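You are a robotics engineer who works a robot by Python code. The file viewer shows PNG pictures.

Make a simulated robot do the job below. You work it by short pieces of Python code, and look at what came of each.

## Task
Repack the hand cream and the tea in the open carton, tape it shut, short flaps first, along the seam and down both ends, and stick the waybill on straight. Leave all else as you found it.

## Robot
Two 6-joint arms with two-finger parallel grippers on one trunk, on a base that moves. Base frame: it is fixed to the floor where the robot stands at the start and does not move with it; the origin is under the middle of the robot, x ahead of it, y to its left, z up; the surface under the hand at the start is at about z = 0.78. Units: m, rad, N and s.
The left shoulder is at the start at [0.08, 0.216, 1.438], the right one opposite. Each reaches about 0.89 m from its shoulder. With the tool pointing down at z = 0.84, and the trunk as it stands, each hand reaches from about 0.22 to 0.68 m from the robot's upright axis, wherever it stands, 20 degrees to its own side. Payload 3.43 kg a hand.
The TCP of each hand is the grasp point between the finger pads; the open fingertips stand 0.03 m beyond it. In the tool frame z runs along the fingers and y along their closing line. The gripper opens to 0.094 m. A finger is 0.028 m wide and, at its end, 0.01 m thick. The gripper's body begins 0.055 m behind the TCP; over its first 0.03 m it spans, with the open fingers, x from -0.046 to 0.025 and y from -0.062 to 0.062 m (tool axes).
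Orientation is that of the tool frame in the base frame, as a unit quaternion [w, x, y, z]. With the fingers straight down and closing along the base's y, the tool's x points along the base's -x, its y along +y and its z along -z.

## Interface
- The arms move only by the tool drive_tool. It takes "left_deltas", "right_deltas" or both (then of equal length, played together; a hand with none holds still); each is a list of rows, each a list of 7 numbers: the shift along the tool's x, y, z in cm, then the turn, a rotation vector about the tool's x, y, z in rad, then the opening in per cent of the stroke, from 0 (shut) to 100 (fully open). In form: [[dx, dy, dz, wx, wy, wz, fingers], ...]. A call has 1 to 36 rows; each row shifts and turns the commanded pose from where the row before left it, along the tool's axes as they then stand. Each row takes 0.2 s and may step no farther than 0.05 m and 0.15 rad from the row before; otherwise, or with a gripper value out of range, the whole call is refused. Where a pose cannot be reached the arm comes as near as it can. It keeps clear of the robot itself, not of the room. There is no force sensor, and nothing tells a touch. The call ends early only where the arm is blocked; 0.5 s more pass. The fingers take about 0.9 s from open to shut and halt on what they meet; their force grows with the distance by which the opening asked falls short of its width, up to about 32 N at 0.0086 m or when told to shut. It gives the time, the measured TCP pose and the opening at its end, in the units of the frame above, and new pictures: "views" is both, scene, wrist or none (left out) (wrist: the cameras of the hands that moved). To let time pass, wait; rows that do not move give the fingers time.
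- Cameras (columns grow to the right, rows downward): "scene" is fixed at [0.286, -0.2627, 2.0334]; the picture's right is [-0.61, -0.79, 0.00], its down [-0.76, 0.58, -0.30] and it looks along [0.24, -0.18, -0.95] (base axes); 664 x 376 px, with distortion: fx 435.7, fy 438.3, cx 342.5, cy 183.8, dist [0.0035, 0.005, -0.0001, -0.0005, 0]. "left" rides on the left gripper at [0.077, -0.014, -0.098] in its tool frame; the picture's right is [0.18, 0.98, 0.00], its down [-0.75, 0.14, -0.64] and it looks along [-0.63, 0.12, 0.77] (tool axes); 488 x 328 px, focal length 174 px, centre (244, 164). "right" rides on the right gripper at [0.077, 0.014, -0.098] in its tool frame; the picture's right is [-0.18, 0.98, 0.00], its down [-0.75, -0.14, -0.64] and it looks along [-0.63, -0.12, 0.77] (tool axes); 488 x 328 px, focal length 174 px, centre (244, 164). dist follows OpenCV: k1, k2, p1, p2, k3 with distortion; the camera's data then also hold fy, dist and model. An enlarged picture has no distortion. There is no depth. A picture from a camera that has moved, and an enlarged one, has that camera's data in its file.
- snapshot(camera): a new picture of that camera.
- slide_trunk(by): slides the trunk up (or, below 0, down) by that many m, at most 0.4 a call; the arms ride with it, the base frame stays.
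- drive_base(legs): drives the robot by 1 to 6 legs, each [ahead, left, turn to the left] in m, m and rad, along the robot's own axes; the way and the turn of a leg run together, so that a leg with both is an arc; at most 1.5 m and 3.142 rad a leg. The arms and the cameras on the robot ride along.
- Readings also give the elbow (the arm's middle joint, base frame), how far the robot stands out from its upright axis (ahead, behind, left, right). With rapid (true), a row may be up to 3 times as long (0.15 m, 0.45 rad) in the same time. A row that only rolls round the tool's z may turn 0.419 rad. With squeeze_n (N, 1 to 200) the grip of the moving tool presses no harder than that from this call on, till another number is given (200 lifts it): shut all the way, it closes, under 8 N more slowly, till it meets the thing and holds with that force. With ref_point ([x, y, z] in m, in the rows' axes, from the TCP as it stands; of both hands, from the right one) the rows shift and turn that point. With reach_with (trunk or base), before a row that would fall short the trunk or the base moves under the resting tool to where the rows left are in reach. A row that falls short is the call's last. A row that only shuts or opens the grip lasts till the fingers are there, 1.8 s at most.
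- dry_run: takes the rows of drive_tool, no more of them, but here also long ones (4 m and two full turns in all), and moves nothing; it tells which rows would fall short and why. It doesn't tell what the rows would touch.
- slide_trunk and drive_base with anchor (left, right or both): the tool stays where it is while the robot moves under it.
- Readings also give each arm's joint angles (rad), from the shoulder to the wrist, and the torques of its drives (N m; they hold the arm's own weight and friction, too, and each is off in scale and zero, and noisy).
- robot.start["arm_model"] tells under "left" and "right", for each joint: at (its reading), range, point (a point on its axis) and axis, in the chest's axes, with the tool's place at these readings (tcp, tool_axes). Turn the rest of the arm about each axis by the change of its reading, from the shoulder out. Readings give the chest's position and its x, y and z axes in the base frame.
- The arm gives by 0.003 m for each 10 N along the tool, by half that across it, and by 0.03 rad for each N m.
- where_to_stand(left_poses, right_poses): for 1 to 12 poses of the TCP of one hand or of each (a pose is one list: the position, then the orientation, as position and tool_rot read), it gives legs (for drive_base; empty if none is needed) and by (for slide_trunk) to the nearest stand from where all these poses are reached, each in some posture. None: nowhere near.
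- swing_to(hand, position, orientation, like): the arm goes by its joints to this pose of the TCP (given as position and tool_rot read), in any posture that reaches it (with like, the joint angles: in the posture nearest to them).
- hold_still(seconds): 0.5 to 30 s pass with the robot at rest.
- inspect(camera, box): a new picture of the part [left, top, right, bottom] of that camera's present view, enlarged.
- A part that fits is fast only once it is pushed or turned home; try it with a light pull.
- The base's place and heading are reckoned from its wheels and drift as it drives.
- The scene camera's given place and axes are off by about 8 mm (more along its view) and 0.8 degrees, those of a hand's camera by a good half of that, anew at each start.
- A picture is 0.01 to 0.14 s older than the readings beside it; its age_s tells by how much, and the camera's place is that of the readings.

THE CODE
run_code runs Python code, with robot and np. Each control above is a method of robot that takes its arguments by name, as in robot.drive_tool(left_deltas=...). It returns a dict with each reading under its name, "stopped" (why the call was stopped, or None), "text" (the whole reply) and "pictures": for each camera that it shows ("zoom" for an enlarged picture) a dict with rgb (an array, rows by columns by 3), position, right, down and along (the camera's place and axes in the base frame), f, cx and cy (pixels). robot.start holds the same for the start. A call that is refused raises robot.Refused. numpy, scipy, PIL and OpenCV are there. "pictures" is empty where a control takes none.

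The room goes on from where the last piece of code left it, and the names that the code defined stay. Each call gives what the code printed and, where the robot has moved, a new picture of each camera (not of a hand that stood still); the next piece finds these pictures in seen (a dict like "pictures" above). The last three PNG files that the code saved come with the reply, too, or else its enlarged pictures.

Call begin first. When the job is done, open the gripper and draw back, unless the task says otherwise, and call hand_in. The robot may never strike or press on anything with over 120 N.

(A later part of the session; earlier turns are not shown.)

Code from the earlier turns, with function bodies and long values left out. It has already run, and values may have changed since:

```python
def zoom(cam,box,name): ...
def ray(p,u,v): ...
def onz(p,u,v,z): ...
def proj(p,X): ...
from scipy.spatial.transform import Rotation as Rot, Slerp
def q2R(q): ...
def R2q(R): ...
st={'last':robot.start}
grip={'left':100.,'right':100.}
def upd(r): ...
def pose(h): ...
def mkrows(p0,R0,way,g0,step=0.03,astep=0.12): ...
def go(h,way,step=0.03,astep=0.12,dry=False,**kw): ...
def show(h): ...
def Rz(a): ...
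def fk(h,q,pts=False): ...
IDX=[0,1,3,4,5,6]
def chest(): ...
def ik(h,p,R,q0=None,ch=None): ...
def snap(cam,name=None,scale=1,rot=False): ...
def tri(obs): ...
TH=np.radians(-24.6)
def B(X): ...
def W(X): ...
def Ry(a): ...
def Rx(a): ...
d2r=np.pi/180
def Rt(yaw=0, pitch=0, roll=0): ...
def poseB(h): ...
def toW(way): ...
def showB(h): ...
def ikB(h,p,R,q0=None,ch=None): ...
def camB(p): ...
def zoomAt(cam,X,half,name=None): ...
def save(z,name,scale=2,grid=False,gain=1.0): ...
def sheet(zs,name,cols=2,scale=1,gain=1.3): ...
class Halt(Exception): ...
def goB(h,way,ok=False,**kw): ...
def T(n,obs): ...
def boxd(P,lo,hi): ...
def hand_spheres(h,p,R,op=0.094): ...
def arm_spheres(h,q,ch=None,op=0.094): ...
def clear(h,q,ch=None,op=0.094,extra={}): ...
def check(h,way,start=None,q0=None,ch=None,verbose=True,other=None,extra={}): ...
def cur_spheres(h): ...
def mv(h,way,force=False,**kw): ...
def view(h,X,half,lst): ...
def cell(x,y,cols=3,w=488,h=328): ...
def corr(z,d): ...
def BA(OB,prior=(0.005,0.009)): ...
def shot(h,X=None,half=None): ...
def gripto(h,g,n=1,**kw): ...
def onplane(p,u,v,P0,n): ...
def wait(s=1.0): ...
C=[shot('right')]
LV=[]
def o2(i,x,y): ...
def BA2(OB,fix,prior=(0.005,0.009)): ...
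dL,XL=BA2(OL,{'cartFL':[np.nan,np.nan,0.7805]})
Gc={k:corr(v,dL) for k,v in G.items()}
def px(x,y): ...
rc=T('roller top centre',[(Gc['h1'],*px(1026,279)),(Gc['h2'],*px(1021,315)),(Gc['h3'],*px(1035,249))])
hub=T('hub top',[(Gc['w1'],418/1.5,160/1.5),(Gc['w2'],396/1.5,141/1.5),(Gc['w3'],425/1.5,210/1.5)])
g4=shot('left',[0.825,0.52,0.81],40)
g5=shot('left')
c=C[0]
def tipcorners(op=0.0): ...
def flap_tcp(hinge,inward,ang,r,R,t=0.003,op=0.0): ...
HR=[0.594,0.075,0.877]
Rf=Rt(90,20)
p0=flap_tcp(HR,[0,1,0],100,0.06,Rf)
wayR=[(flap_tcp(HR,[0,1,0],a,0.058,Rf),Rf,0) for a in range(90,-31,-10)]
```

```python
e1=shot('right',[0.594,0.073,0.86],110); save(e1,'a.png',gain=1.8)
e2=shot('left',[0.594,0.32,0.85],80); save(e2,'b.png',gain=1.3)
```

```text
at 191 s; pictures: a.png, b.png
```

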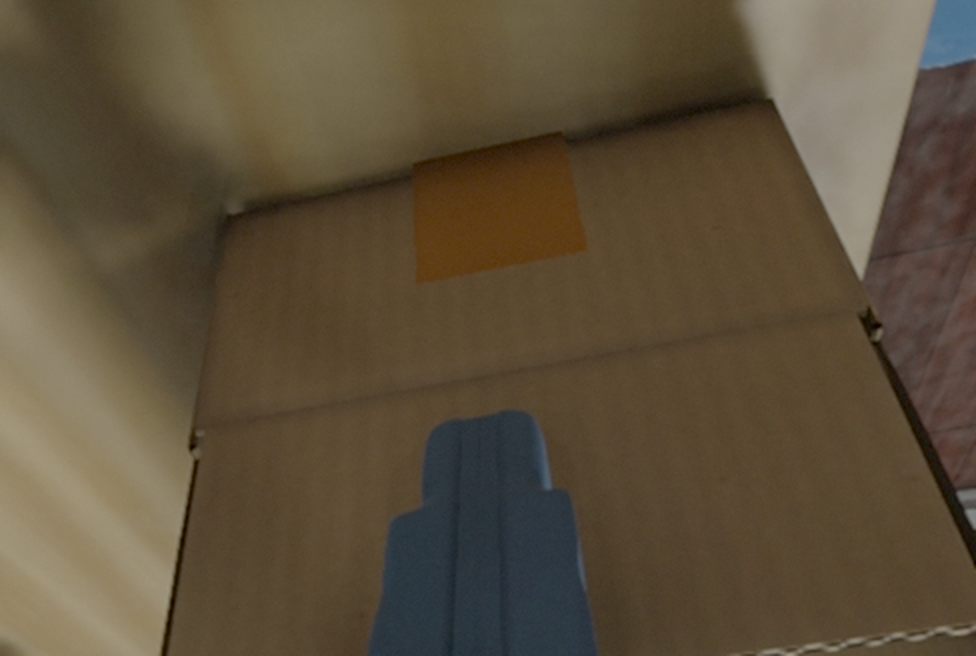

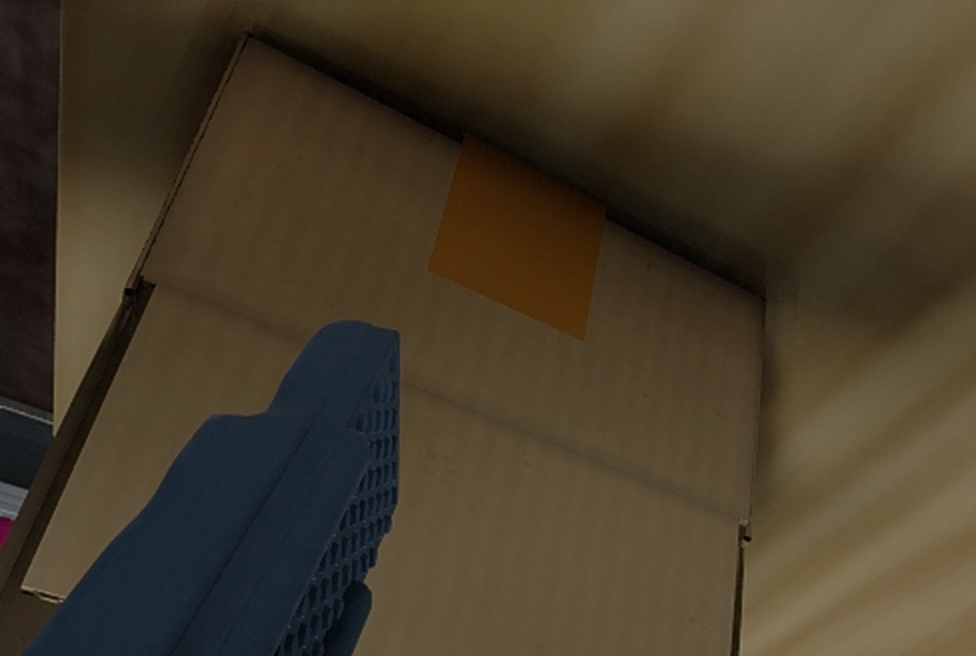

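```python
a1=onz(e1,414/2,163/2,0.78);a2=onz(e1,563/2,131/2,0.78);print('R tape bottom',a1,a2, 'corners',onz(e1,226/2,214/2,0.783),onz(e1,773/2,98/2,0.783))
Vr=(a1[1]+a2[1])/2
for n,(u,v) in dict(tapeT1=(417,283),tapeT2=(586,250),cre1=(200,431),cre2=(862,312),long1=(192,452),long2=(880,335),top=(850,640)).items(): print(n,onplane(e1,u/2,v/2,[0,Vr,0],[0,1,0]).round(4))
a1=onz(e2,465/2,134/2,0.78);a2=onz(e2,607/2,204/2,0.78);print('L tape bottom',a1,a2,'corners',onz(e2,247/2,35/2,0.783),onz(e2,764/2,297/2,0.783))
Vl=(a1[1]+a2[1])/2
for n,(u,v) in dict(tapeT1=(428,268),tapeT2=(584,340),cre1=(145,277),cre2=(745,522),long1=(127,292),long2=(748,538),top=(22,590)).items(): print(n,onplane(e2,u/2,v/2,[0,Vl,0],[0,1,0]).round(4))
```

```text
R tape bottom [0.61531313 0.07379592 0.78      ] [0.56751081 0.07355458 0.78      ] corners [0.67931802 0.07582968 0.783     ] [0.50410679 0.07511108 0.783     ]
tapeT1 [0.6156 0.0737 0.8393]
tapeT2 [0.5682 0.0737 0.839 ]
cre1 [0.6747 0.0737 0.8819]
cre2 [0.508  0.0737 0.881 ]
long1 [0.676  0.0737 0.8889]
long2 [0.5066 0.0737 0.8894]
top [0.5356 0.0737 0.9653]
L tape bottom [0.56951691 0.31799707 0.78      ] [0.61748764 0.31843884 0.78      ] corners [0.50636494 0.31722451 0.783     ] [0.68007222 0.31543071 0.783     ]
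tapeT1 [0.5691 0.3182 0.8383]
tapeT2 [0.6172 0.3182 0.8395]
cre1 [0.5075 0.3182 0.8785]
cre2 [0.6762 0.3182 0.8819]
long1 [0.5054 0.3182 0.8847]
long2 [0.6775 0.3182 0.8872]
top [0.5099 0.3182 0.9652]
at 191 s; pictures: none, as the robot has not moved
```

```python
HR=[0.592,0.076,0.881]
wayR=[(flap_tcp(HR,[0,1,0],a,0.058,Rf),Rf,0) for a in range(90,-31,-10)]
mv('right',wayR[:6],step=0.008)
s1=zoom('scene',[110,185,290,320],'a.png')
save(shot('right'),'b.png',gain=1.6)
```

```text
right p [0.5902 0.1038 0.9536] x [ 0.002 -0.94  -0.342] z [-0.001  0.342 -0.94 ] open 0.0 q [-0.34  0.22  0.    1.58  0.33 -1.66 -1.16] tq [-0.48, 13.41, -1.13, 6.89, 0.66, 0.24, -0.07]
at 194 s; pictures: scene, right, a.png, b.png
```

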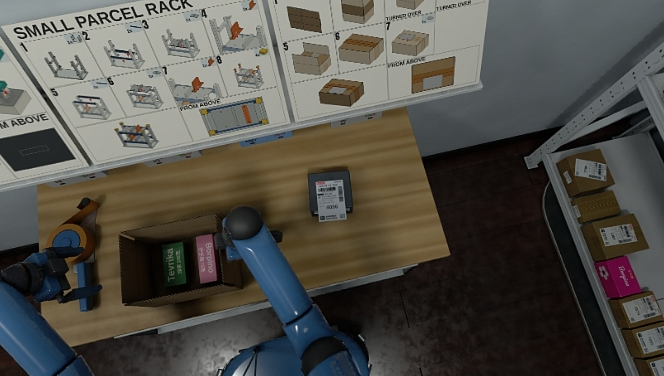

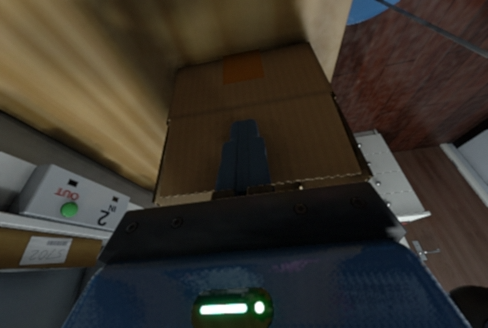

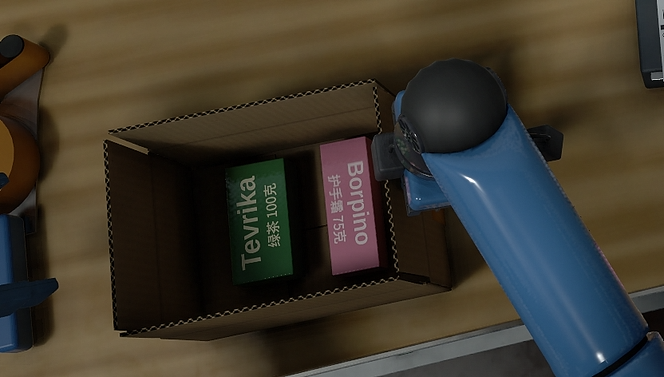

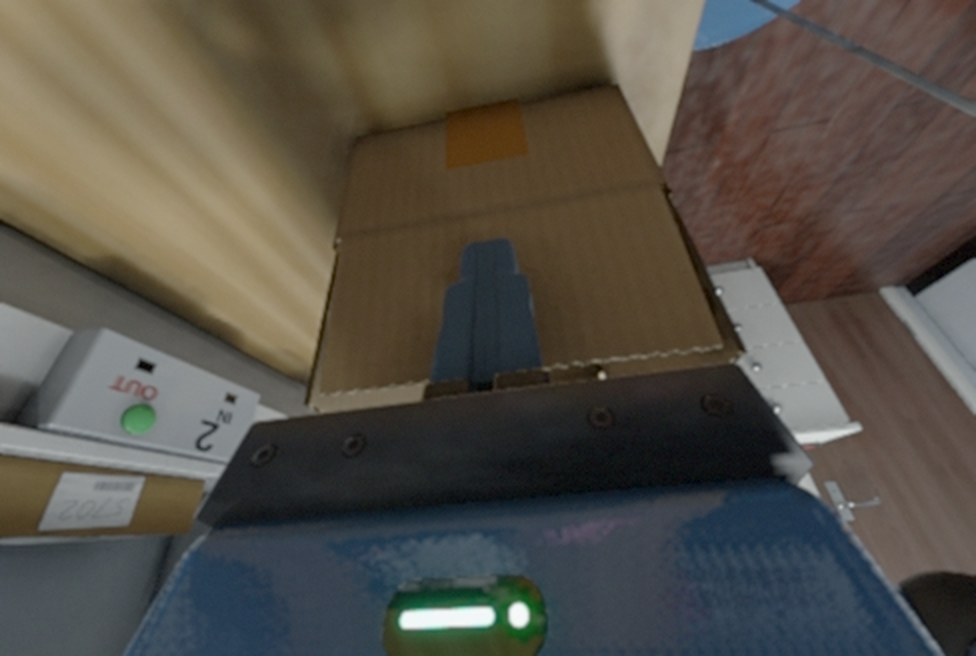

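```python
e1=shot('right')
a1=onz(e1,445/2,112/2,0.78);a2=onz(e1,520/2,99/2,0.78);print('R tape bottom',a1,a2,'corners',onz(e1,356/2,137/2,0.783),onz(e1,615/2,85/2,0.783))
e2=shot('left'); save(e2,'a.png',gain=1.3)
Lf=Rt(-90,20)
HL=[0.594,0.37,0.881]
p0=flap_tcp(HL,[0,-1,0],105,0.065,Lf); print(p0)
wayL=[(flap_tcp(HL,[0,-1,0],a,0.062,Lf),Lf,0) for a in range(90,-31,-10)]
check('left',[([0.594,0.44,0.98],Lf,0),(p0,Lf,0)]+wayL,other=cur_spheres('right'))
```

```text
R tape bottom [0.61393452 0.12360993 0.78      ] [0.56430481 0.12522272 0.78      ] corners [0.67703644 0.12612505 0.783     ] [0.50456667 0.12706666 0.783     ]
[0.594      0.41345312 0.96758982]
check left err 0.0000 margin 0.03 jump 0.11 {'shelf': 0.131, 'rack': 0.208, 'bench': 0.079, 'other': 0.171} qend [ 0.16  0.19  0.    1.42  0.34 -1.67 -1.73]
at 194 s; pictures: a.png
```

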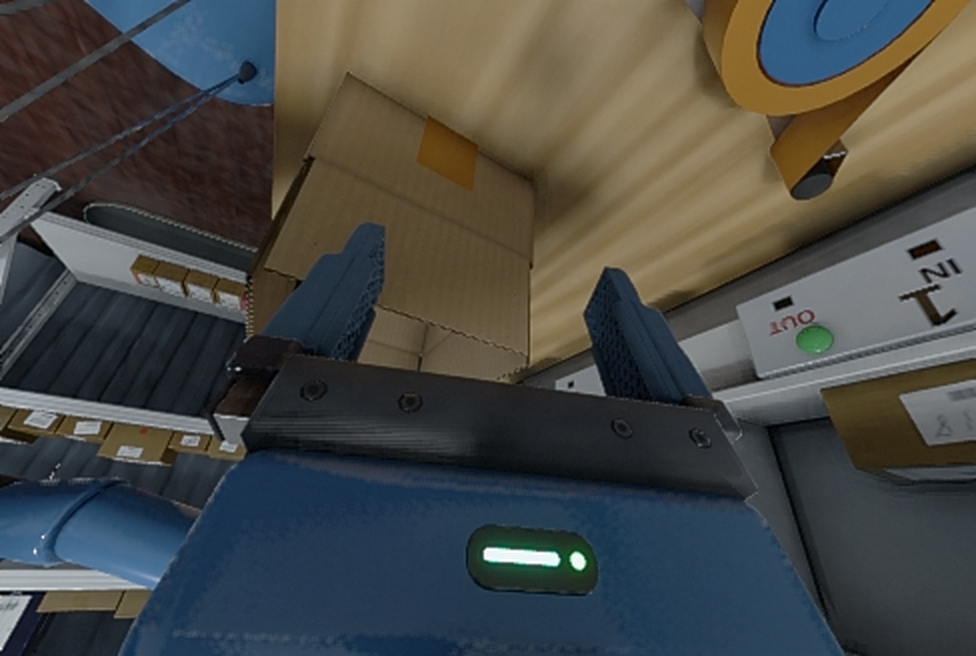

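```python
def mv2(wl,wr,step=0.02,astep=0.1,force=False,**kw):
    assert len(wl)==len(wr)
    for h,w in(('left',wl),('right',wr)):
        err,mar,mn,q=check(h,w,verbose=False)
        if not force and (err>0.003 or mn['shelf']<0.01 or mn['rack']<0.005 or mn['bench']<-0.003):
            print('REFUSED by me',h,round(err,4),round(mar,2),mn,q.round(2)); raise Halt('precheck')
    cur={h:list(pose(h))+[grip[h]] for h in('left','right')}; rows={'left':[],'right':[]}
    for a,b in zip(toW(wl),toW(wr)):
        tg={}
        n=1
        for h,w in(('left',a),('right',b)):
            p,R,g=cur[h]
            p1=w[0] if w[0] is not None else p;R1=w[1] if w[1] is not None else R;g1=w[2] if w[2] is not None else g
            rv=Rot.from_matrix(R.T@R1).as_rotvec(); s_=w[3] or step
            n=max(n,int(np.ceil(np.linalg.norm(p1-p)/s_-1e-6)),int(np.ceil(np.linalg.norm(rv)/astep-1e-6)))
            tg[h]=(p1,R1,g1,rv)
        for h in tg:
            p,R,g=cur[h];p1,R1,g1,rv=tg[h]
            for i in range(n):
                rows[h].append([float(x) for x in list(R.T@(p1-p)/n*100)+list(rv/n)+[g1]]); R=R@Rot.from_rotvec(rv/n).as_matrix()
            cur[h]=[p1,R1,g1]
    for i in range(0,len(rows['left']),36):
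        r=upd(robot.drive_tool(left_deltas=rows['left'][i:i+36],right_deltas=rows['right'][i:i+36],**kw))
        bad=[l for l in r['text'].split('\n') if 'out of reach' in l or 'blocked' in l]
        if bad or r.get('stopped'):
            print(bad); showB('left');showB('right'); raise Halt(str(bad))
    for h in cur: grip[h]=cur[h][2]
    showB('left');showB('right'); return r
HR=[0.592,0.106,0.881];HL=[0.593,0.346,0.881]
def sfR(a,r=0.066): return (flap_tcp(HR,[0,1,0],a,r,Rf),Rf,0)
def sfL(a,r=0.066): return (flap_tcp(HL,[0,-1,0],a,r,Lf),Lf,0)
mv('right',[sfR(90)])
mv('left',[([0.594,0.44,0.985],Lf,0),([0.594,0.405,0.97],Lf,0)],step=0.02)
mv('left',[sfL(90)],step=0.008)
mv2([sfL(a) for a in(80,70,60)],[sfR(a) for a in(80,70,60)],step=0.006)
s1=zoom('scene',[100,185,280,320],'a.png')
```

```text
right p [0.5926 0.0787 0.973 ] x [ 0.002 -0.939 -0.345] z [-0.001  0.345 -0.939] open 0.0 q [-0.28  0.21  0.    1.66  0.34 -1.75 -1.19] tq [-0.2, 13.01, -1.05, 6.3, 0.36, -0.02, -0.01]
left p [0.5933 0.4061 0.9694] x [ 0.008  0.94  -0.34 ] z [ 0.   -0.34 -0.94] open 0.0001 q [ 0.36  0.26  0.    1.57  0.35 -1.94 -1.84] tq [-0.85, 16.26, -0.54, 4.88, 0.31, -0.21, -0.05]
left p [0.5947 0.3732 0.9758] x [-0.005  0.939 -0.345] z [ 0.002 -0.345 -0.939] open 0.0001 q [ 0.29  0.24  0.    1.62  0.36 -1.95 -1.75] tq [-0.72, 14.89, -0.54, 5.15, 0.56, -0.27, -0.1]
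left p [0.5926 0.334  0.9731] x [ 0.004  0.94  -0.341] z [-0.006 -0.341 -0.94 ] open 0.0001 q [ 0.2   0.21  0.    1.66  0.36 -1.93 -1.67] tq [-2.15, 13.67, -0.57, 5.26, 0.97, -0.37, -0.08]
right p [0.5913 0.1174 0.9742] x [-0.002 -0.939 -0.343] z [ 0.003  0.343 -0.939] open 0.0 q [-0.37  0.24  0.    1.61  0.32 -1.71 -1.11] tq [-1.13, 13.75, -1.1, 6.22, 0.96, 0.4, 0.0]
at 200 s; pictures: scene, right, left, a.png
```

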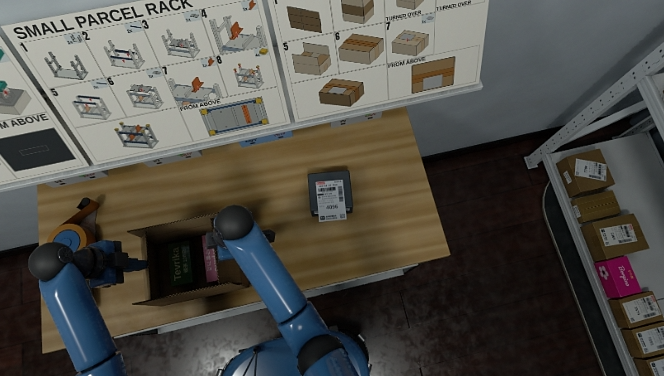

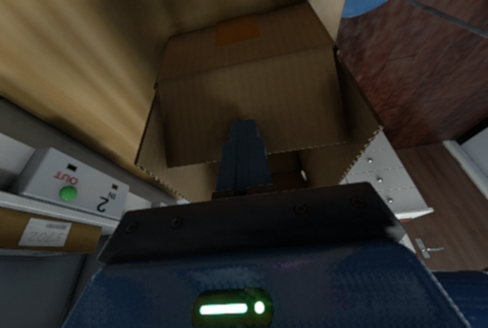

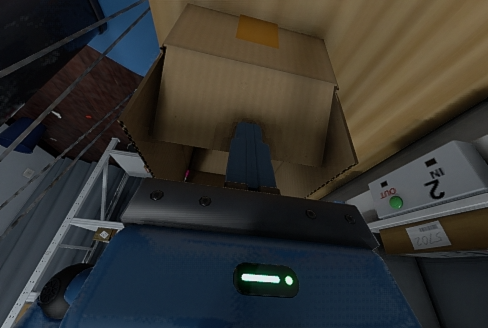

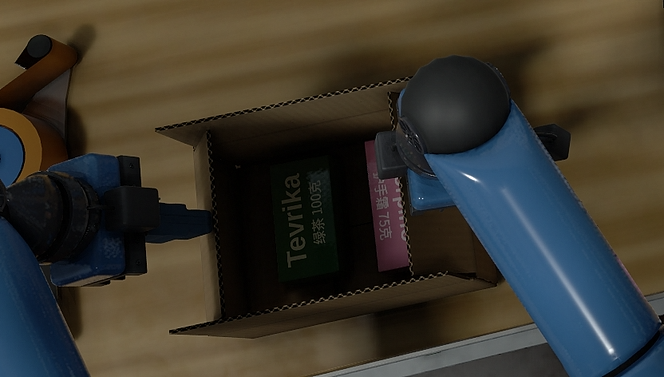

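```python
A=[50,40,30,20,10,0]
mv2([sfL(a,0.064) for a in A],[sfR(a,0.064) for a in A],step=0.007)
A=[-10,-20,-30,-35]
mv2([sfL(a,0.062) for a in A],[sfR(a,0.062) for a in A],step=0.007)
wait(2)
sheet([shot('left'),shot('right')],'a.png',scale=1.5,gain=1.5)
A=[-20,0,20,40]
mv2([sfL(a,0.062) for a in A],[sfR(a,0.062) for a in A],step=0.01)
sheet([shot('left'),shot('right')],'b.png',scale=1.5,gain=1.5)
```

```text
left p [0.5924 0.2925 0.9196] x [-0.001  0.94  -0.341] z [ 0.006 -0.341 -0.94 ] open 0.0001 q [ 0.1   0.17  0.    1.54  0.35 -1.73 -1.64] tq [-1.44, 12.07, -0.88, 4.07, 0.49, -0.28, -0.07]
right p [0.5907 0.1613 0.9184] x [-0.005 -0.939 -0.344] z [ 0.001  0.344 -0.939] open 0.0 q [-0.46  0.28  0.    1.38  0.31 -1.5  -1.09] tq [0.05, 12.63, -1.02, 5.52, 0.46, 0.48, -0.07]
left p [0.5919 0.2943 0.8837] x [-0.003  0.937 -0.348] z [-0.003 -0.348 -0.937] open 0.0001 q [ 0.11  0.18  0.    1.41  0.35 -1.64 -1.68] tq [0.14, 12.77, -0.7, 4.09, -0.29, 0.03, -0.14]
right p [0.5923 0.1563 0.8847] x [ 0.006 -0.937 -0.349] z [-0.002  0.349 -0.937] open 0.0 q [-0.44  0.29  0.    1.26  0.32 -1.4  -1.14] tq [0.56, 12.45, -1.18, 4.97, -0.12, -0.22, 0.04]
left p [0.5935 0.3154 0.9544] x [-0.003  0.94  -0.341] z [-0.001 -0.341 -0.94 ] open 0.0001 q [ 0.15  0.19  0.    1.62  0.36 -1.86 -1.65] tq [-0.79, 14.85, -0.44, 4.96, 0.2, -0.1, -0.07]
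right p [0.5939 0.1364 0.9539] x [-0.001 -0.943 -0.334] z [ 0.002  0.334 -0.943] open 0.0 q [-0.41  0.26  0.    1.52  0.31 -1.63 -1.1 ] tq [-0.04, 13.1, -1.08, 7.05, 0.39, 0.01, 0.04]
at 209 s; pictures: scene, right, left, a.png, b.png
```

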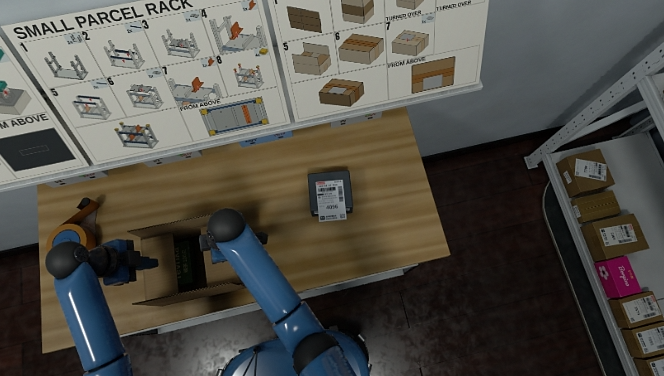

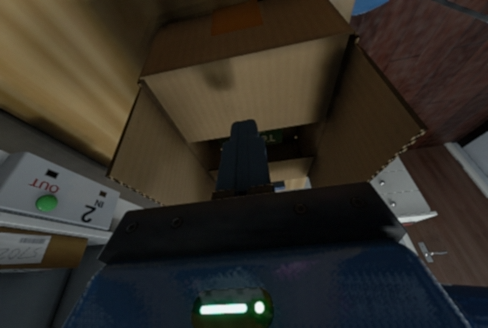

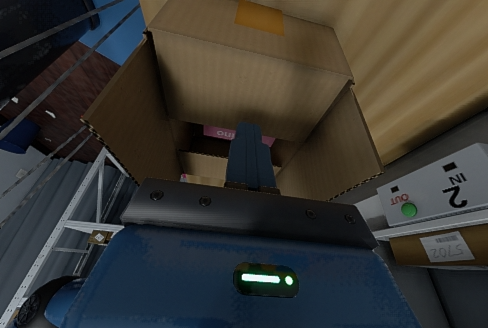

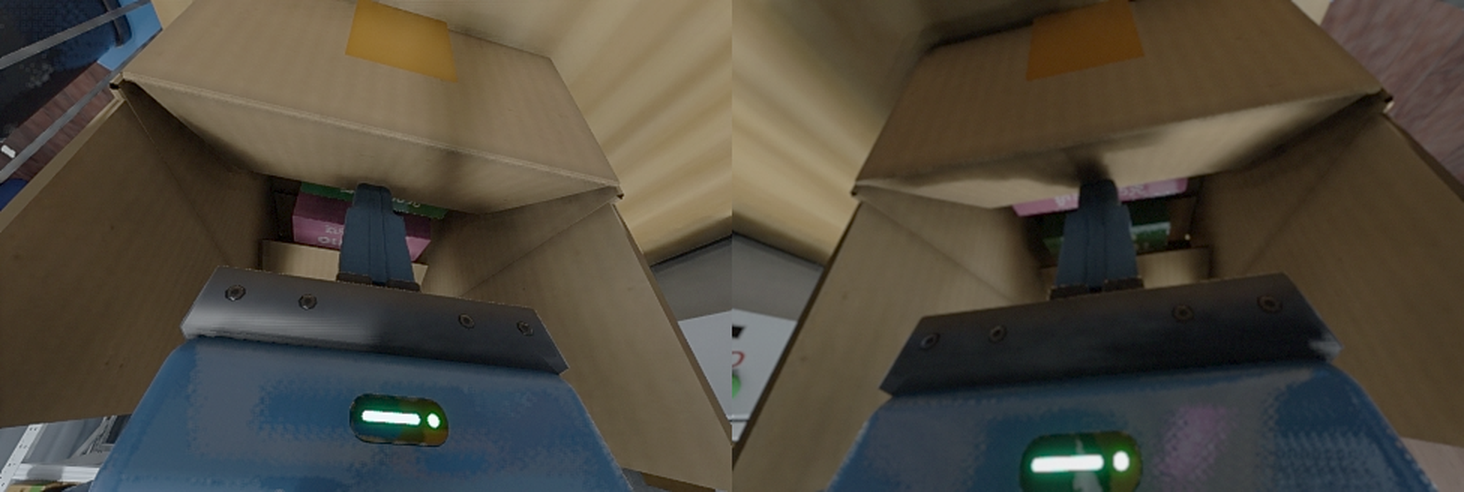

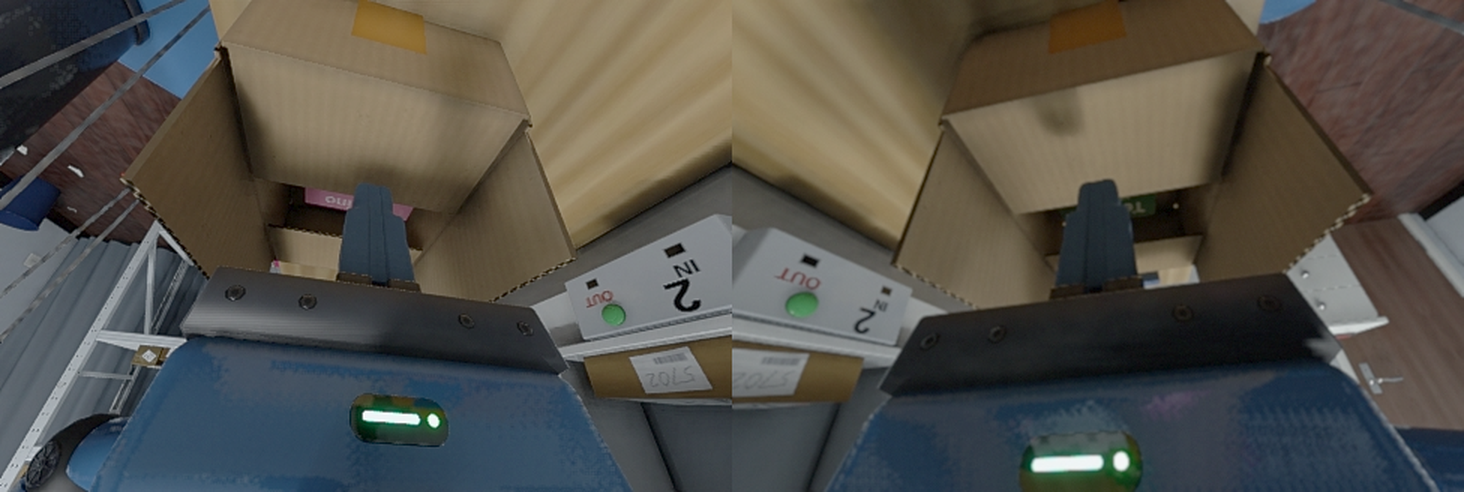

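```python
zr=shot('right'); zl=shot('left')
X=onplane(zr,1016/1.5-488,214/1.5,[0.674,0,0],[1,0,0]); print(X, np.degrees(np.arctan2(X[2]-0.884,X[1]-0.106)))
X=onplane(zl,252/1.5,177/1.5,[0.510,0,0],[1,0,0]); print(X, np.degrees(np.arctan2(X[2]-0.884,0.346-X[1])))
mv2([([0.593,0.35,0.985],Lf,0)],[([0.592,0.10,0.985],Rf,0)])
wait(10)
zr=shot('right'); zl=shot('left'); sheet([zl,zr],'b.png',scale=1.5,gain=1.5)
```

```text
[0.674      0.19869816 0.88062324] -2.0862154939518636
[0.51       0.27119968 0.89112152] 5.438570139981847
left p [0.594  0.3501 0.9849] x [ 0.007  0.94  -0.341] z [-0.005 -0.341 -0.94 ] open 0.0001 q [ 0.23  0.22  0.    1.67  0.37 -1.96 -1.7 ] tq [-0.55, 15.64, -0.61, 5.01, 0.15, -0.07, -0.09]
right p [0.5922 0.1021 0.9842] x [-0.005 -0.938 -0.348] z [-0.005  0.348 -0.938] open 0.0 q [-0.33  0.23  0.    1.66  0.34 -1.76 -1.13] tq [-0.33, 13.44, -0.96, 5.98, 0.31, 0.05, 0.02]
at 220 s; pictures: scene, right, left, b.png
```

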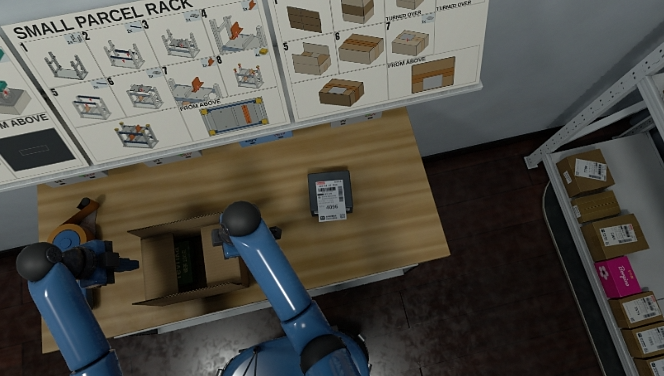

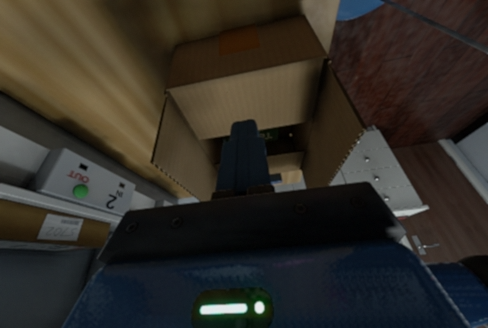

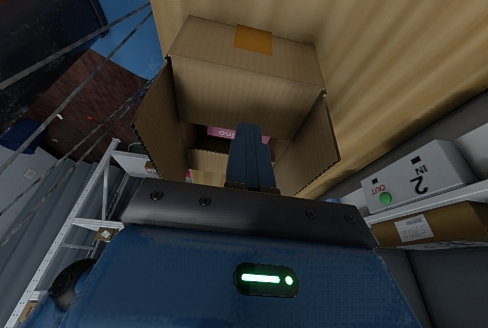

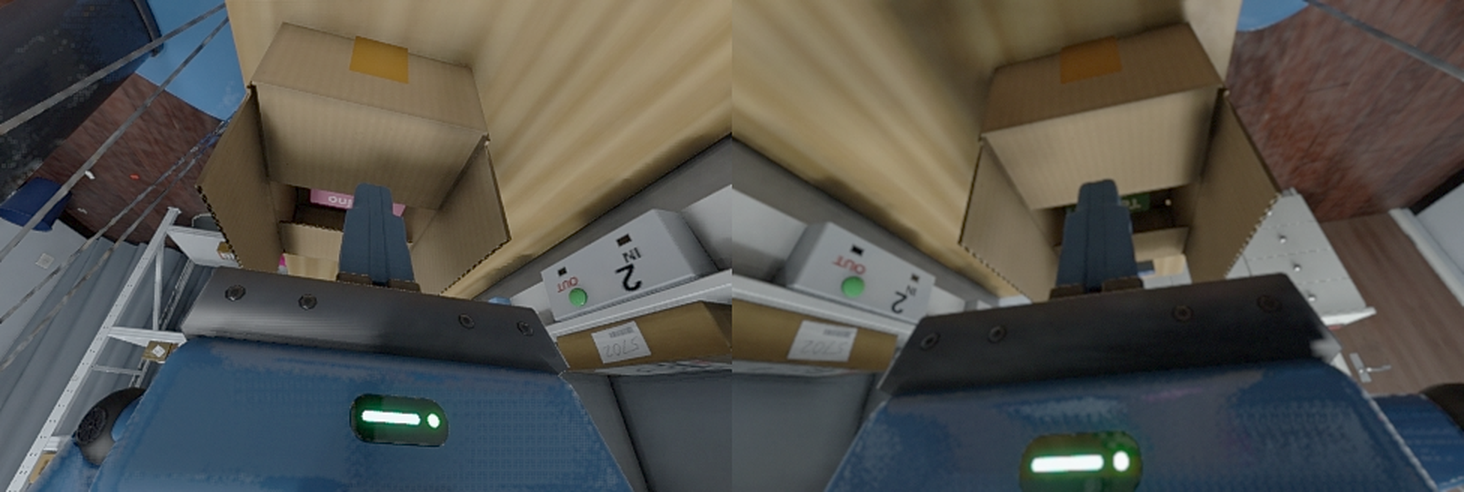

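```python
def P15(z,x,y,zz): return onz(z,(x/1.5)%488,y/1.5,zz).round(4)
print('R tape top',P15(zr,1059,83,0.839),P15(zr,1120,70,0.839),'bottom',P15(zr,1062,47,0.78),P15(zr,1116,37,0.78))
print('L tape top',P15(zl,349,70,0.839),P15(zl,408,82,0.839),'bottom',P15(zl,356,36,0.78),P15(zl,407,48,0.78))
print('long tops',P15(zr,959,243,0.972),P15(zr,1278,193,0.972),P15(zl,198,188,0.972),P15(zl,510,240,0.972))
Lg=Rt(-90,38);Rg=Rt(90,38)
HF=[0.679,0.238,0.887];HN=[0.506,0.214,0.887]
def lfL(a,r=0.066): return (flap_tcp(HF,[-1,0,0],a,r,Lg),Lg,0)
def lfR(a,r=0.066): return (flap_tcp(HN,[1,0,0],a,r,Rg),Rg,0)
print(lfL(100)[0],lfR(100)[0],lfL(0)[0],lfR(0)[0])
pl=lfL(105)[0];pr=lfR(105)[0]
wl=[([0.62,0.33,1.02],Lg,0),([pl[0],pl[1],1.02],Lg,0),(pl,Lg,0)]
wr=[([0.56,0.12,1.02],Rg,0),([pr[0],pr[1],1.02],Rg,0),(pr,Rg,0)]
A=list(range(90,-1,-10))
_,_,_,ql=check('left',wl+[lfL(a) for a in A]);_,_,_,qr=check('right',wr+[lfR(a) for a in A])
X,r=arm_spheres('left',ql,op=0);Y,s_=arm_spheres('right',qr,op=0);print((np.linalg.norm(X[:,None]-Y[None],axis=2)-r[:,None]-s_[None]).min())
```

```text
R tape top [0.6164 0.1048 0.839 ] [0.5689 0.105  0.839 ] bottom [0.6142 0.1058 0.78  ] [0.5659 0.1077 0.78  ]
L tape top [0.5691 0.3511 0.839 ] [0.6162 0.3515 0.839 ] bottom [0.5695 0.3508 0.78  ] [0.6166 0.3505 0.78  ]
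long tops [0.674  0.1077 0.972 ] [0.5072 0.1076 0.972 ] [0.5061 0.3478 0.972 ] [0.6782 0.3443 0.972 ]
[0.70458765 0.25646984 0.97314669] [0.48041235 0.19553016 0.97314669] [0.613      0.25646984 0.92225958] [0.572      0.19553016 0.92225958]
check left err 0.0000 margin 0.01 jump 0.13 {'shelf': 0.012, 'rack': 0.095, 'bench': 0.112} qend [ 0.14  0.24  0.    1.35  0.66 -1.69 -1.68]
check right err 0.0000 margin 0.27 jump 0.10 {'shelf': 0.141, 'rack': 0.224, 'bench': 0.112} qend [-0.44  0.21  0.    1.4   0.61 -1.33 -1.18]
0.024877799761983614
at 220 s; pictures: none, as the robot has not moved
```

```python
Lg=Rt(-82,38);Rg=Rt(90,38)
HF=[0.679,0.236,0.887];HN=[0.506,0.220,0.887]
pl=lfL(102)[0];pr=lfR(102)[0]; print(pl,pr)
wl=[([0.62,0.41,0.99],Lg,0),([pl[0],0.40,pl[2]],Lg,0),(pl,Lg,0)]
wr=[([0.57,0.04,0.99],Rg,0),([pr[0],0.05,pr[2]],Rg,0),(pr,Rg,0)]
A=list(range(90,-1,-10))
check('left',wl+[lfL(a) for a in A]);check('right',wr+[lfR(a) for a in A])
mv2(wl,wr,step=0.02)
sheet([shot('left'),shot('right')],'b.png',scale=1.5,gain=1.5)
```

```text
[0.7028446 0.2542901 0.9725001] [0.47802277 0.20153016 0.97216806]
check left err 0.0000 margin 0.05 jump 0.17 {'shelf': 0.042, 'rack': 0.105, 'bench': 0.112} qend [ 0.14  0.18  0.    1.43  0.66 -1.62 -1.56]
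check right err 0.0000 margin 0.26 jump 0.11 {'shelf': 0.139, 'rack': 0.22, 'bench': 0.112} qend [-0.45  0.22  0.    1.39  0.6  -1.32 -1.17]
left p [0.6997 0.2529 0.973 ] x [-0.109  0.782 -0.614] z [ 0.093 -0.607 -0.789] open 0.0001 q [ 0.11  0.44  0.    1.21  0.66 -1.62 -1.51] tq [-0.13, 19.74, -0.79, 4.75, 0.66, -0.07, -0.12]
right p [0.4775 0.2005 0.9713] x [ 0.002 -0.791 -0.612] z [ 0.006  0.612 -0.791] open 0.0 q [-0.57 -0.02  0.    1.83  0.54 -1.43 -0.95] tq [0.65, 9.33, -0.86, 6.6, 0.7, 0.3, -0.06]
at 224 s; pictures: scene, right, left, b.png
```

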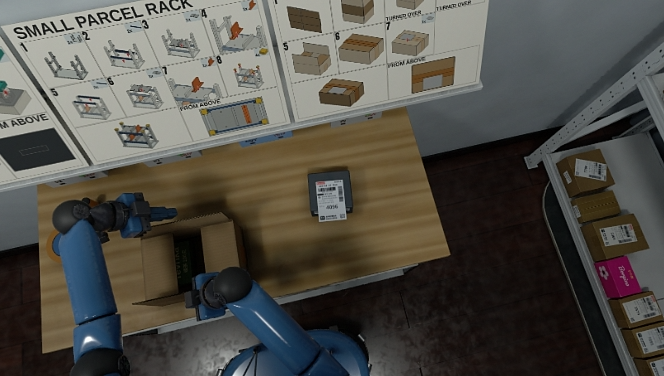

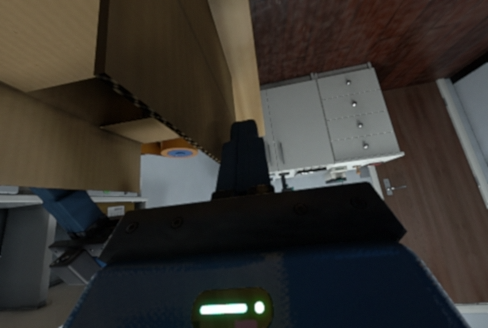

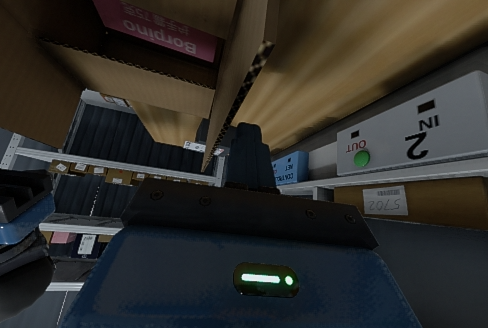

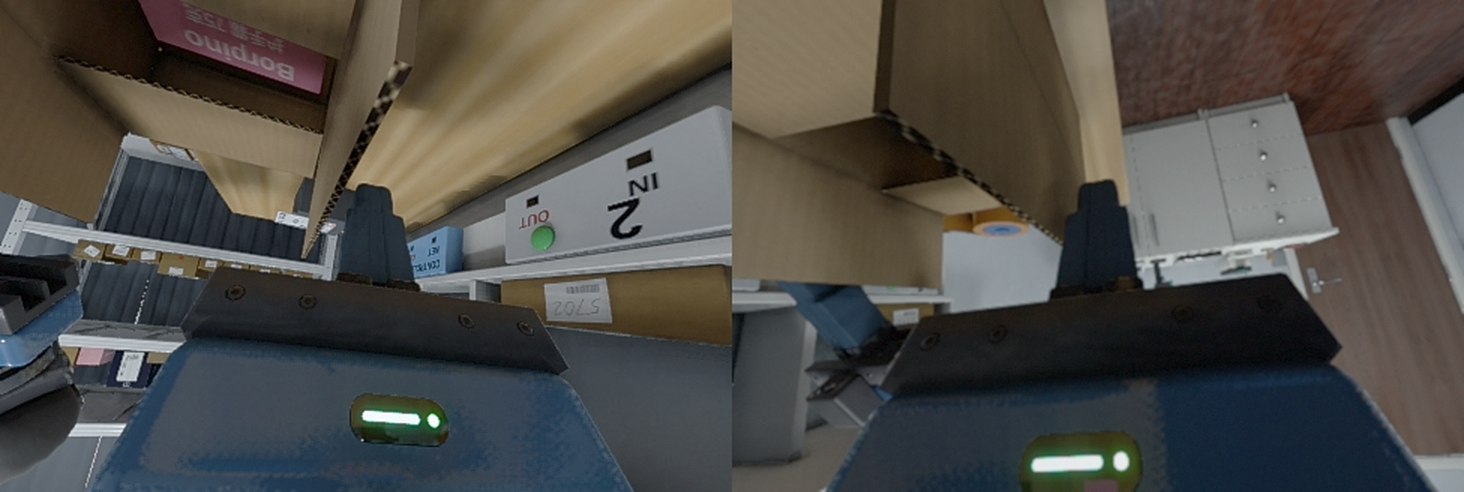

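```python
HF=[0.679,0.232,0.887];HN=[0.506,0.224,0.887]
A=[90,80,70,60,50,40]
mv2([lfL(a) for a in A],[lfR(a) for a in A],step=0.006)
s1=zoom('scene',[100,185,280,320],'a.png')
sheet([shot('left'),shot('right')],'b.png',scale=1.5,gain=1.5)
```

```text
left p [0.6411 0.252  0.9672] x [-0.106  0.78  -0.617] z [ 0.093 -0.61  -0.787] open 0.0001 q [ 0.13  0.26  0.    1.46  0.67 -1.69 -1.48] tq [-1.79, 12.27, -0.77, 3.92, 0.84, -2.03, 0.09]
right p [0.5437 0.2049 0.9652] x [-0.001 -0.79  -0.613] z [-0.017  0.613 -0.79 ] open 0.0 q [-0.48  0.15  0.    1.6   0.58 -1.44 -1.06] tq [2.12, 15.43, -1.17, 8.29, 0.09, 2.13, -0.18]
at 228 s; pictures: scene, right, left, a.png, b.png
```

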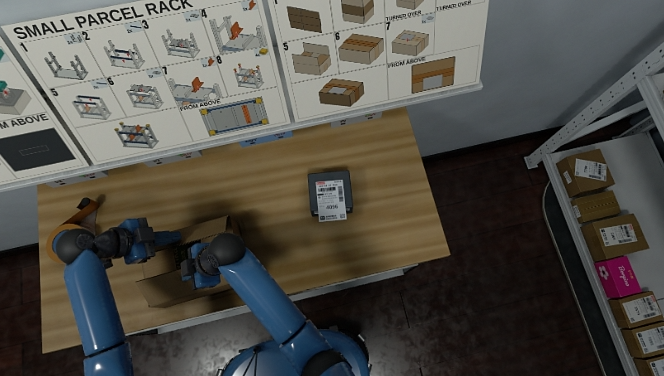

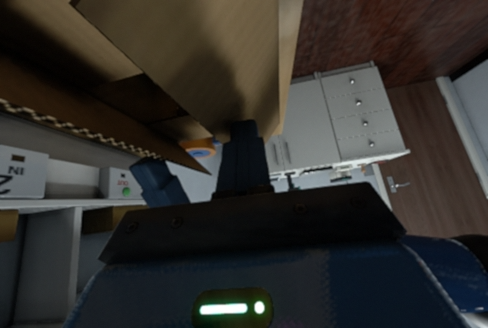

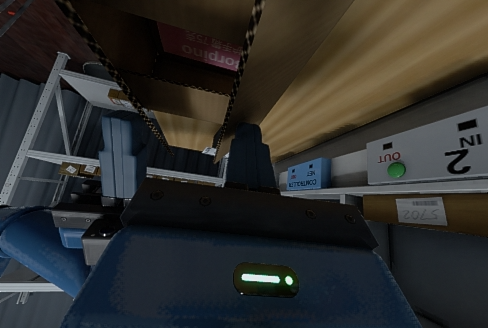

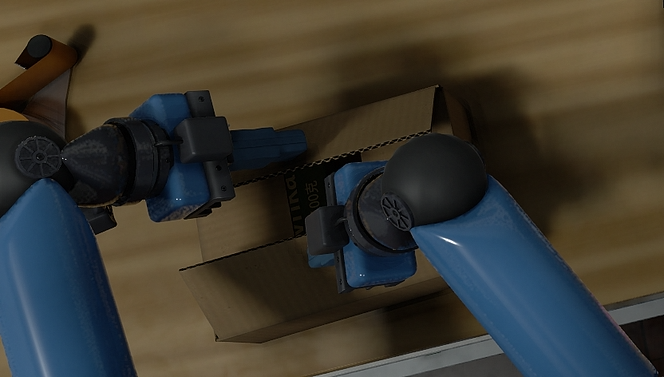

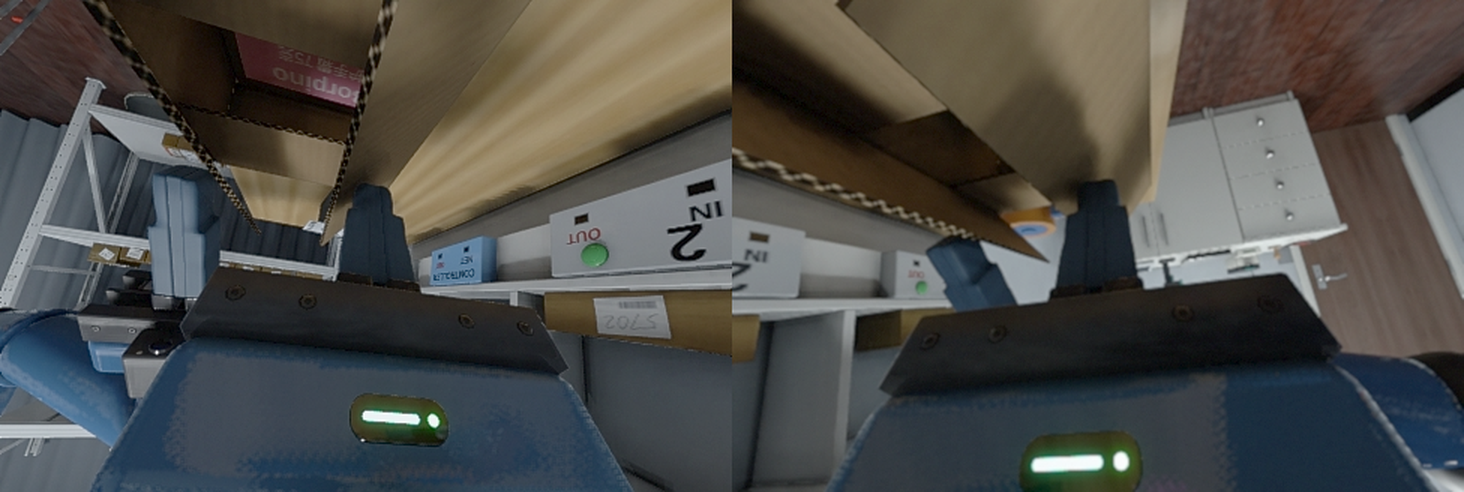

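```python
HF=[0.679,0.238,0.887];HN=[0.506,0.218,0.887]
A=[30,20,10,4]
mv2([lfL(a,0.064) for a in A],[lfR(a,0.064) for a in A],step=0.005)
s1=zoom('scene',[100,185,280,320],'a.png')
sheet([shot('left'),shot('right')],'b.png',scale=1.5,gain=1.5)
```

```text
left p [0.6131 0.255  0.9283] x [-0.111  0.778 -0.619] z [ 0.085 -0.613 -0.785] open 0.0001 q [ 0.14  0.19  0.    1.44  0.67 -1.63 -1.55] tq [-0.12, 10.31, -0.49, 3.44, -0.14, -1.2, -0.04]
right p [0.57   0.1999 0.9298] x [ 0.006 -0.782 -0.623] z [ 0.011  0.623 -0.782] open 0.0 q [-0.44  0.2   0.    1.43  0.6  -1.33 -1.16] tq [2.03, 13.15, -1.15, 5.97, -0.36, 0.87, -0.03]
at 230 s; pictures: scene, right, left, a.png, b.png
```

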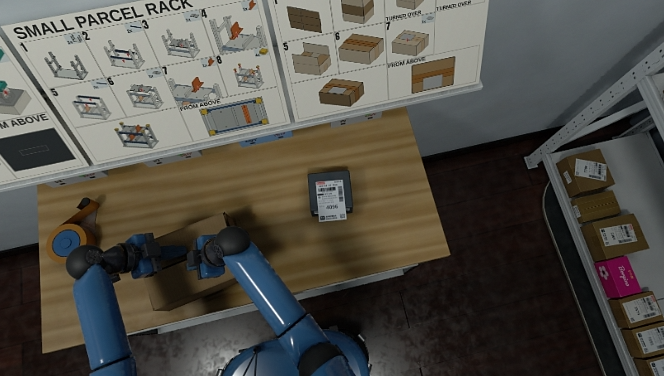

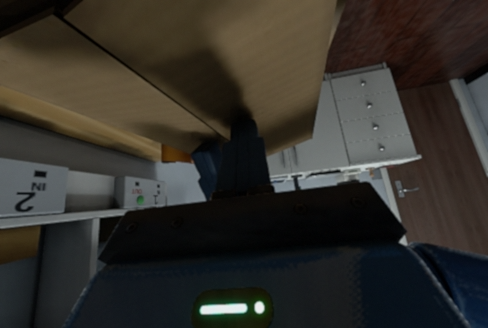

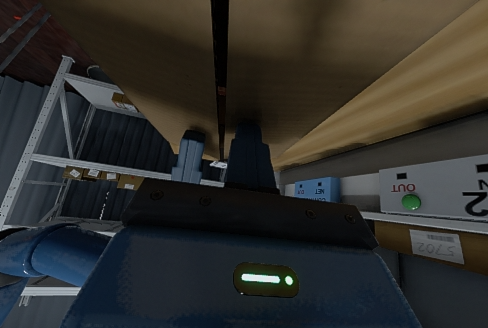

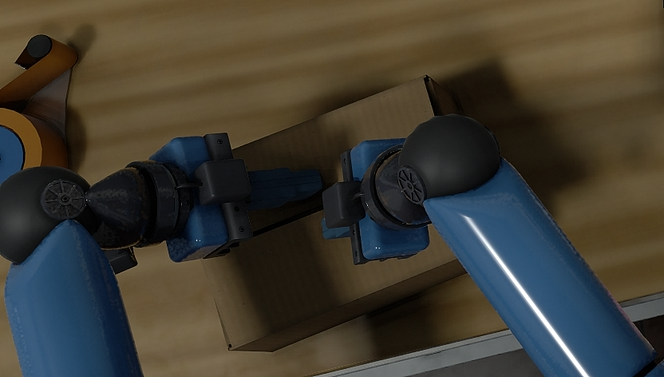

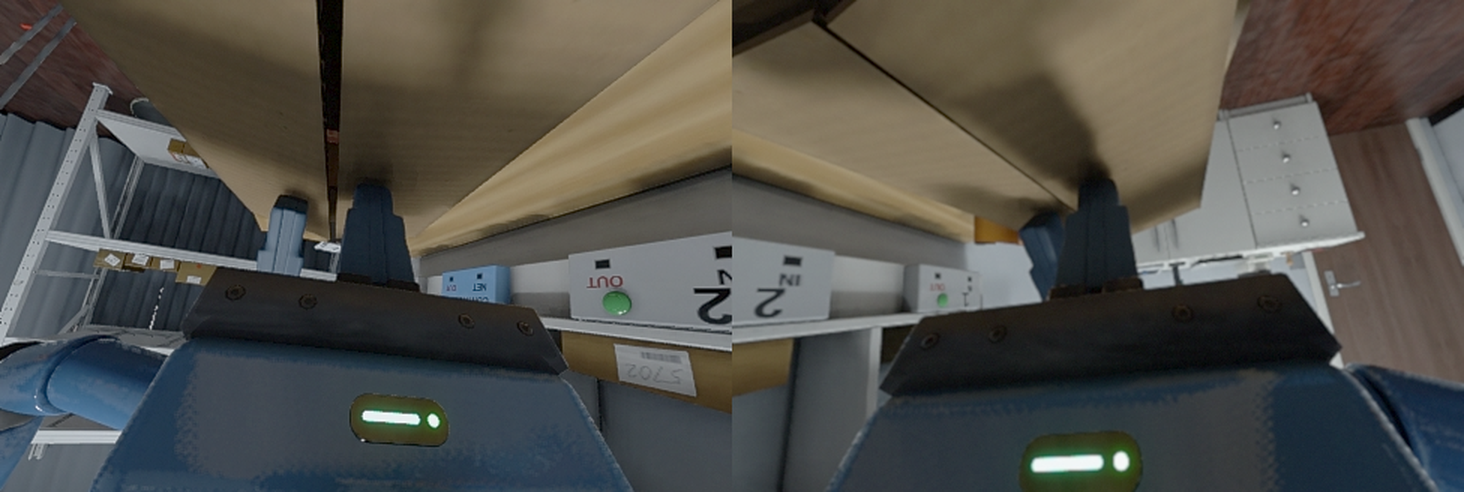

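```python
def lowz(h,op=0.0):
    p,R=poseB(h); return (p+tipcorners(op)@R.T)[:,2].min()
def nudge(dl=None,dr=None,n=1):
    kw={}
    for h,d in(('left',dl),('right',dr)):
        if d is not None:
            p,R=poseB(h); kw[h+'_deltas']=[[float(x) for x in list(R.T@np.array(d,float)/n*100)+[0,0,0,grip[h]]]]*n
    r=upd(robot.drive_tool(**kw))
    if r.get('stopped'): raise Halt(r['stopped'])
    return r
def jac(h):
    q=np.array(st['last'][h+'_joint angles']);c,C_=chest();M=Rz(-TH)@C_
    p0,R0=fk(h,q);J=np.zeros((6,6))
    for k,i in enumerate(IDX):
        q1=q.copy();q1[i]+=1e-4;p1,R1=fk(h,q1)
        J[:3,k]=M@(p1-p0)/1e-4;J[3:,k]=M@Rot.from_matrix(R1@R0.T).as_rotvec()/1e-4
    return J
def tq(h): return np.array(st['last'][h+'_joint torques'])[IDX]
for i in range(5):
    nudge([0,0,-0.002],[0,0,-0.002])
    print(i,round(lowz('left'),4),round(lowz('right'),4),tq('left'),tq('right'))
    if abs(tq('left')[1]-14)>9: break
sheet([shot('left'),shot('right')],'b.png',scale=1.5,gain=1.5)
```

```text
0 0.8939 0.8962 [ 0.07 12.18  3.67 -0.24 -0.71 -0.07] [ 1.74 11.27  5.3  -0.35  0.41 -0.05]
1 0.8923 0.8942 [-0.3  11.73  3.79 -0.12 -0.53 -0.06] [ 1.13 12.51  6.06 -0.19  0.52 -0.03]
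2 0.8903 0.8925 [ 0.05 11.56  3.76 -0.18 -0.57 -0.11] [ 2.03 11.5   5.92 -0.21  0.39 -0.02]
3 0.889 0.8916 [-0.58 13.45  3.88 -0.05 -0.14 -0.09] [ 3.900e-01  1.177e+01  5.650e+00  4.000e-02  2.300e-01 -1.000e-02]
4 0.8864 0.8901 [-2.000e-01  1.315e+01  4.240e+00 -1.000e-02 -1.600e-01 -1.100e-01] [ 5.00e-01  1.15e+01  5.49e+00  6.00e-02  1.30e-01 -1.00e-02]
at 233 s; pictures: scene, right, left, b.png
```

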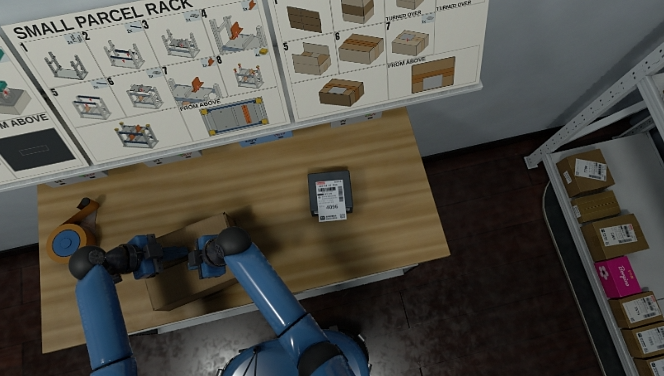

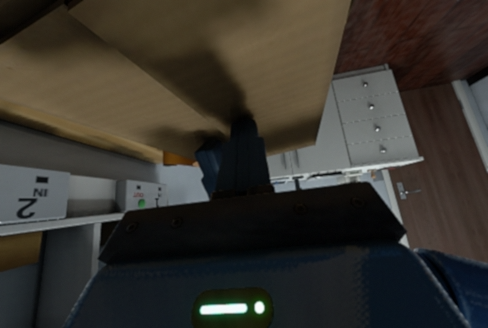

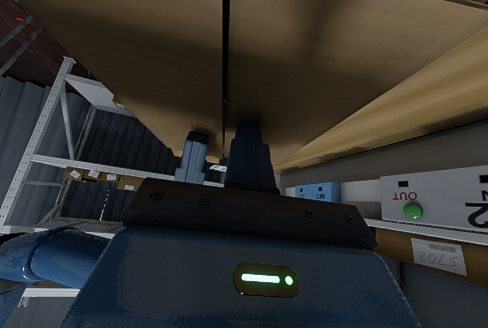

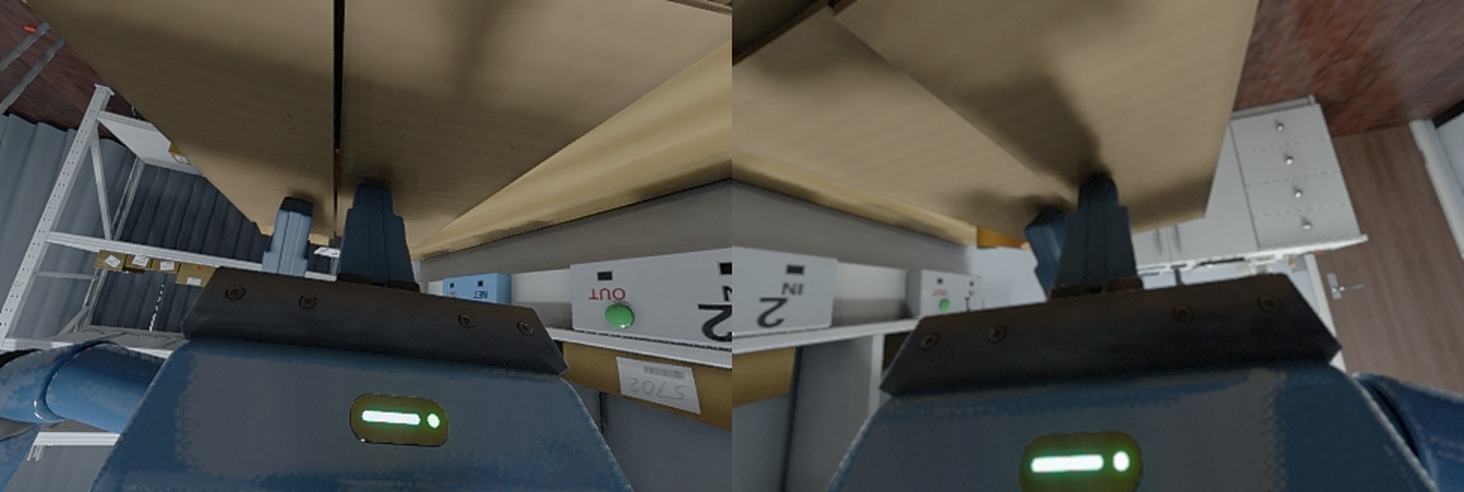

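```python
np.set_printoptions(suppress=True,precision=4,linewidth=160)
nudge(None,[0,0,-0.003]); print(round(lowz('left'),4),round(lowz('right'),4),tq('left'),tq('right'))
for i in range(4):
    nudge([0,0,-0.0015],[0,0,-0.0015])
    print(i,round(lowz('left'),4),round(lowz('right'),4),tq('left'),tq('right'))
    if tq('left')[1]<8.5 or tq('right')[1]<7.5: break
sheet([shot('left'),shot('right')],'b.png',scale=1.5,gain=1.5)
print(jac('left')[2],jac('right')[2])
```

```text
0.8863 0.8855 [-0.12 12.86  3.89 -0.02 -0.07 -0.11] [ 1.31 10.62  4.7  -0.02  0.03 -0.05]
0 0.8843 0.8849 [-0.28 13.4   3.37 -0.19  0.41 -0.16] [ 1.04 11.01  4.92 -0.04 -0.09 -0.04]
1 0.8842 0.8856 [ 0.13 12.53  2.65 -0.57  0.64 -0.17] [-0.9   9.44  4.71  0.14 -0.43 -0.02]
2 0.8841 0.8856 [-0.37 11.24  1.99 -0.78  0.4  -0.15] [ 0.62  8.09  3.02 -0.13 -0.54 -0.06]
3 0.884 0.8854 [ 0.04  9.58  0.75 -1.29  0.52 -0.14] [ 0.04  7.37  1.9  -0.44 -0.69 -0.05]
[ 0.0005  0.4212  0.3137  0.127  -0.0023  0.    ] [0.0005 0.4915 0.3795 0.1125 0.0511 0.    ]
at 235 s; pictures: scene, right, b.png
```

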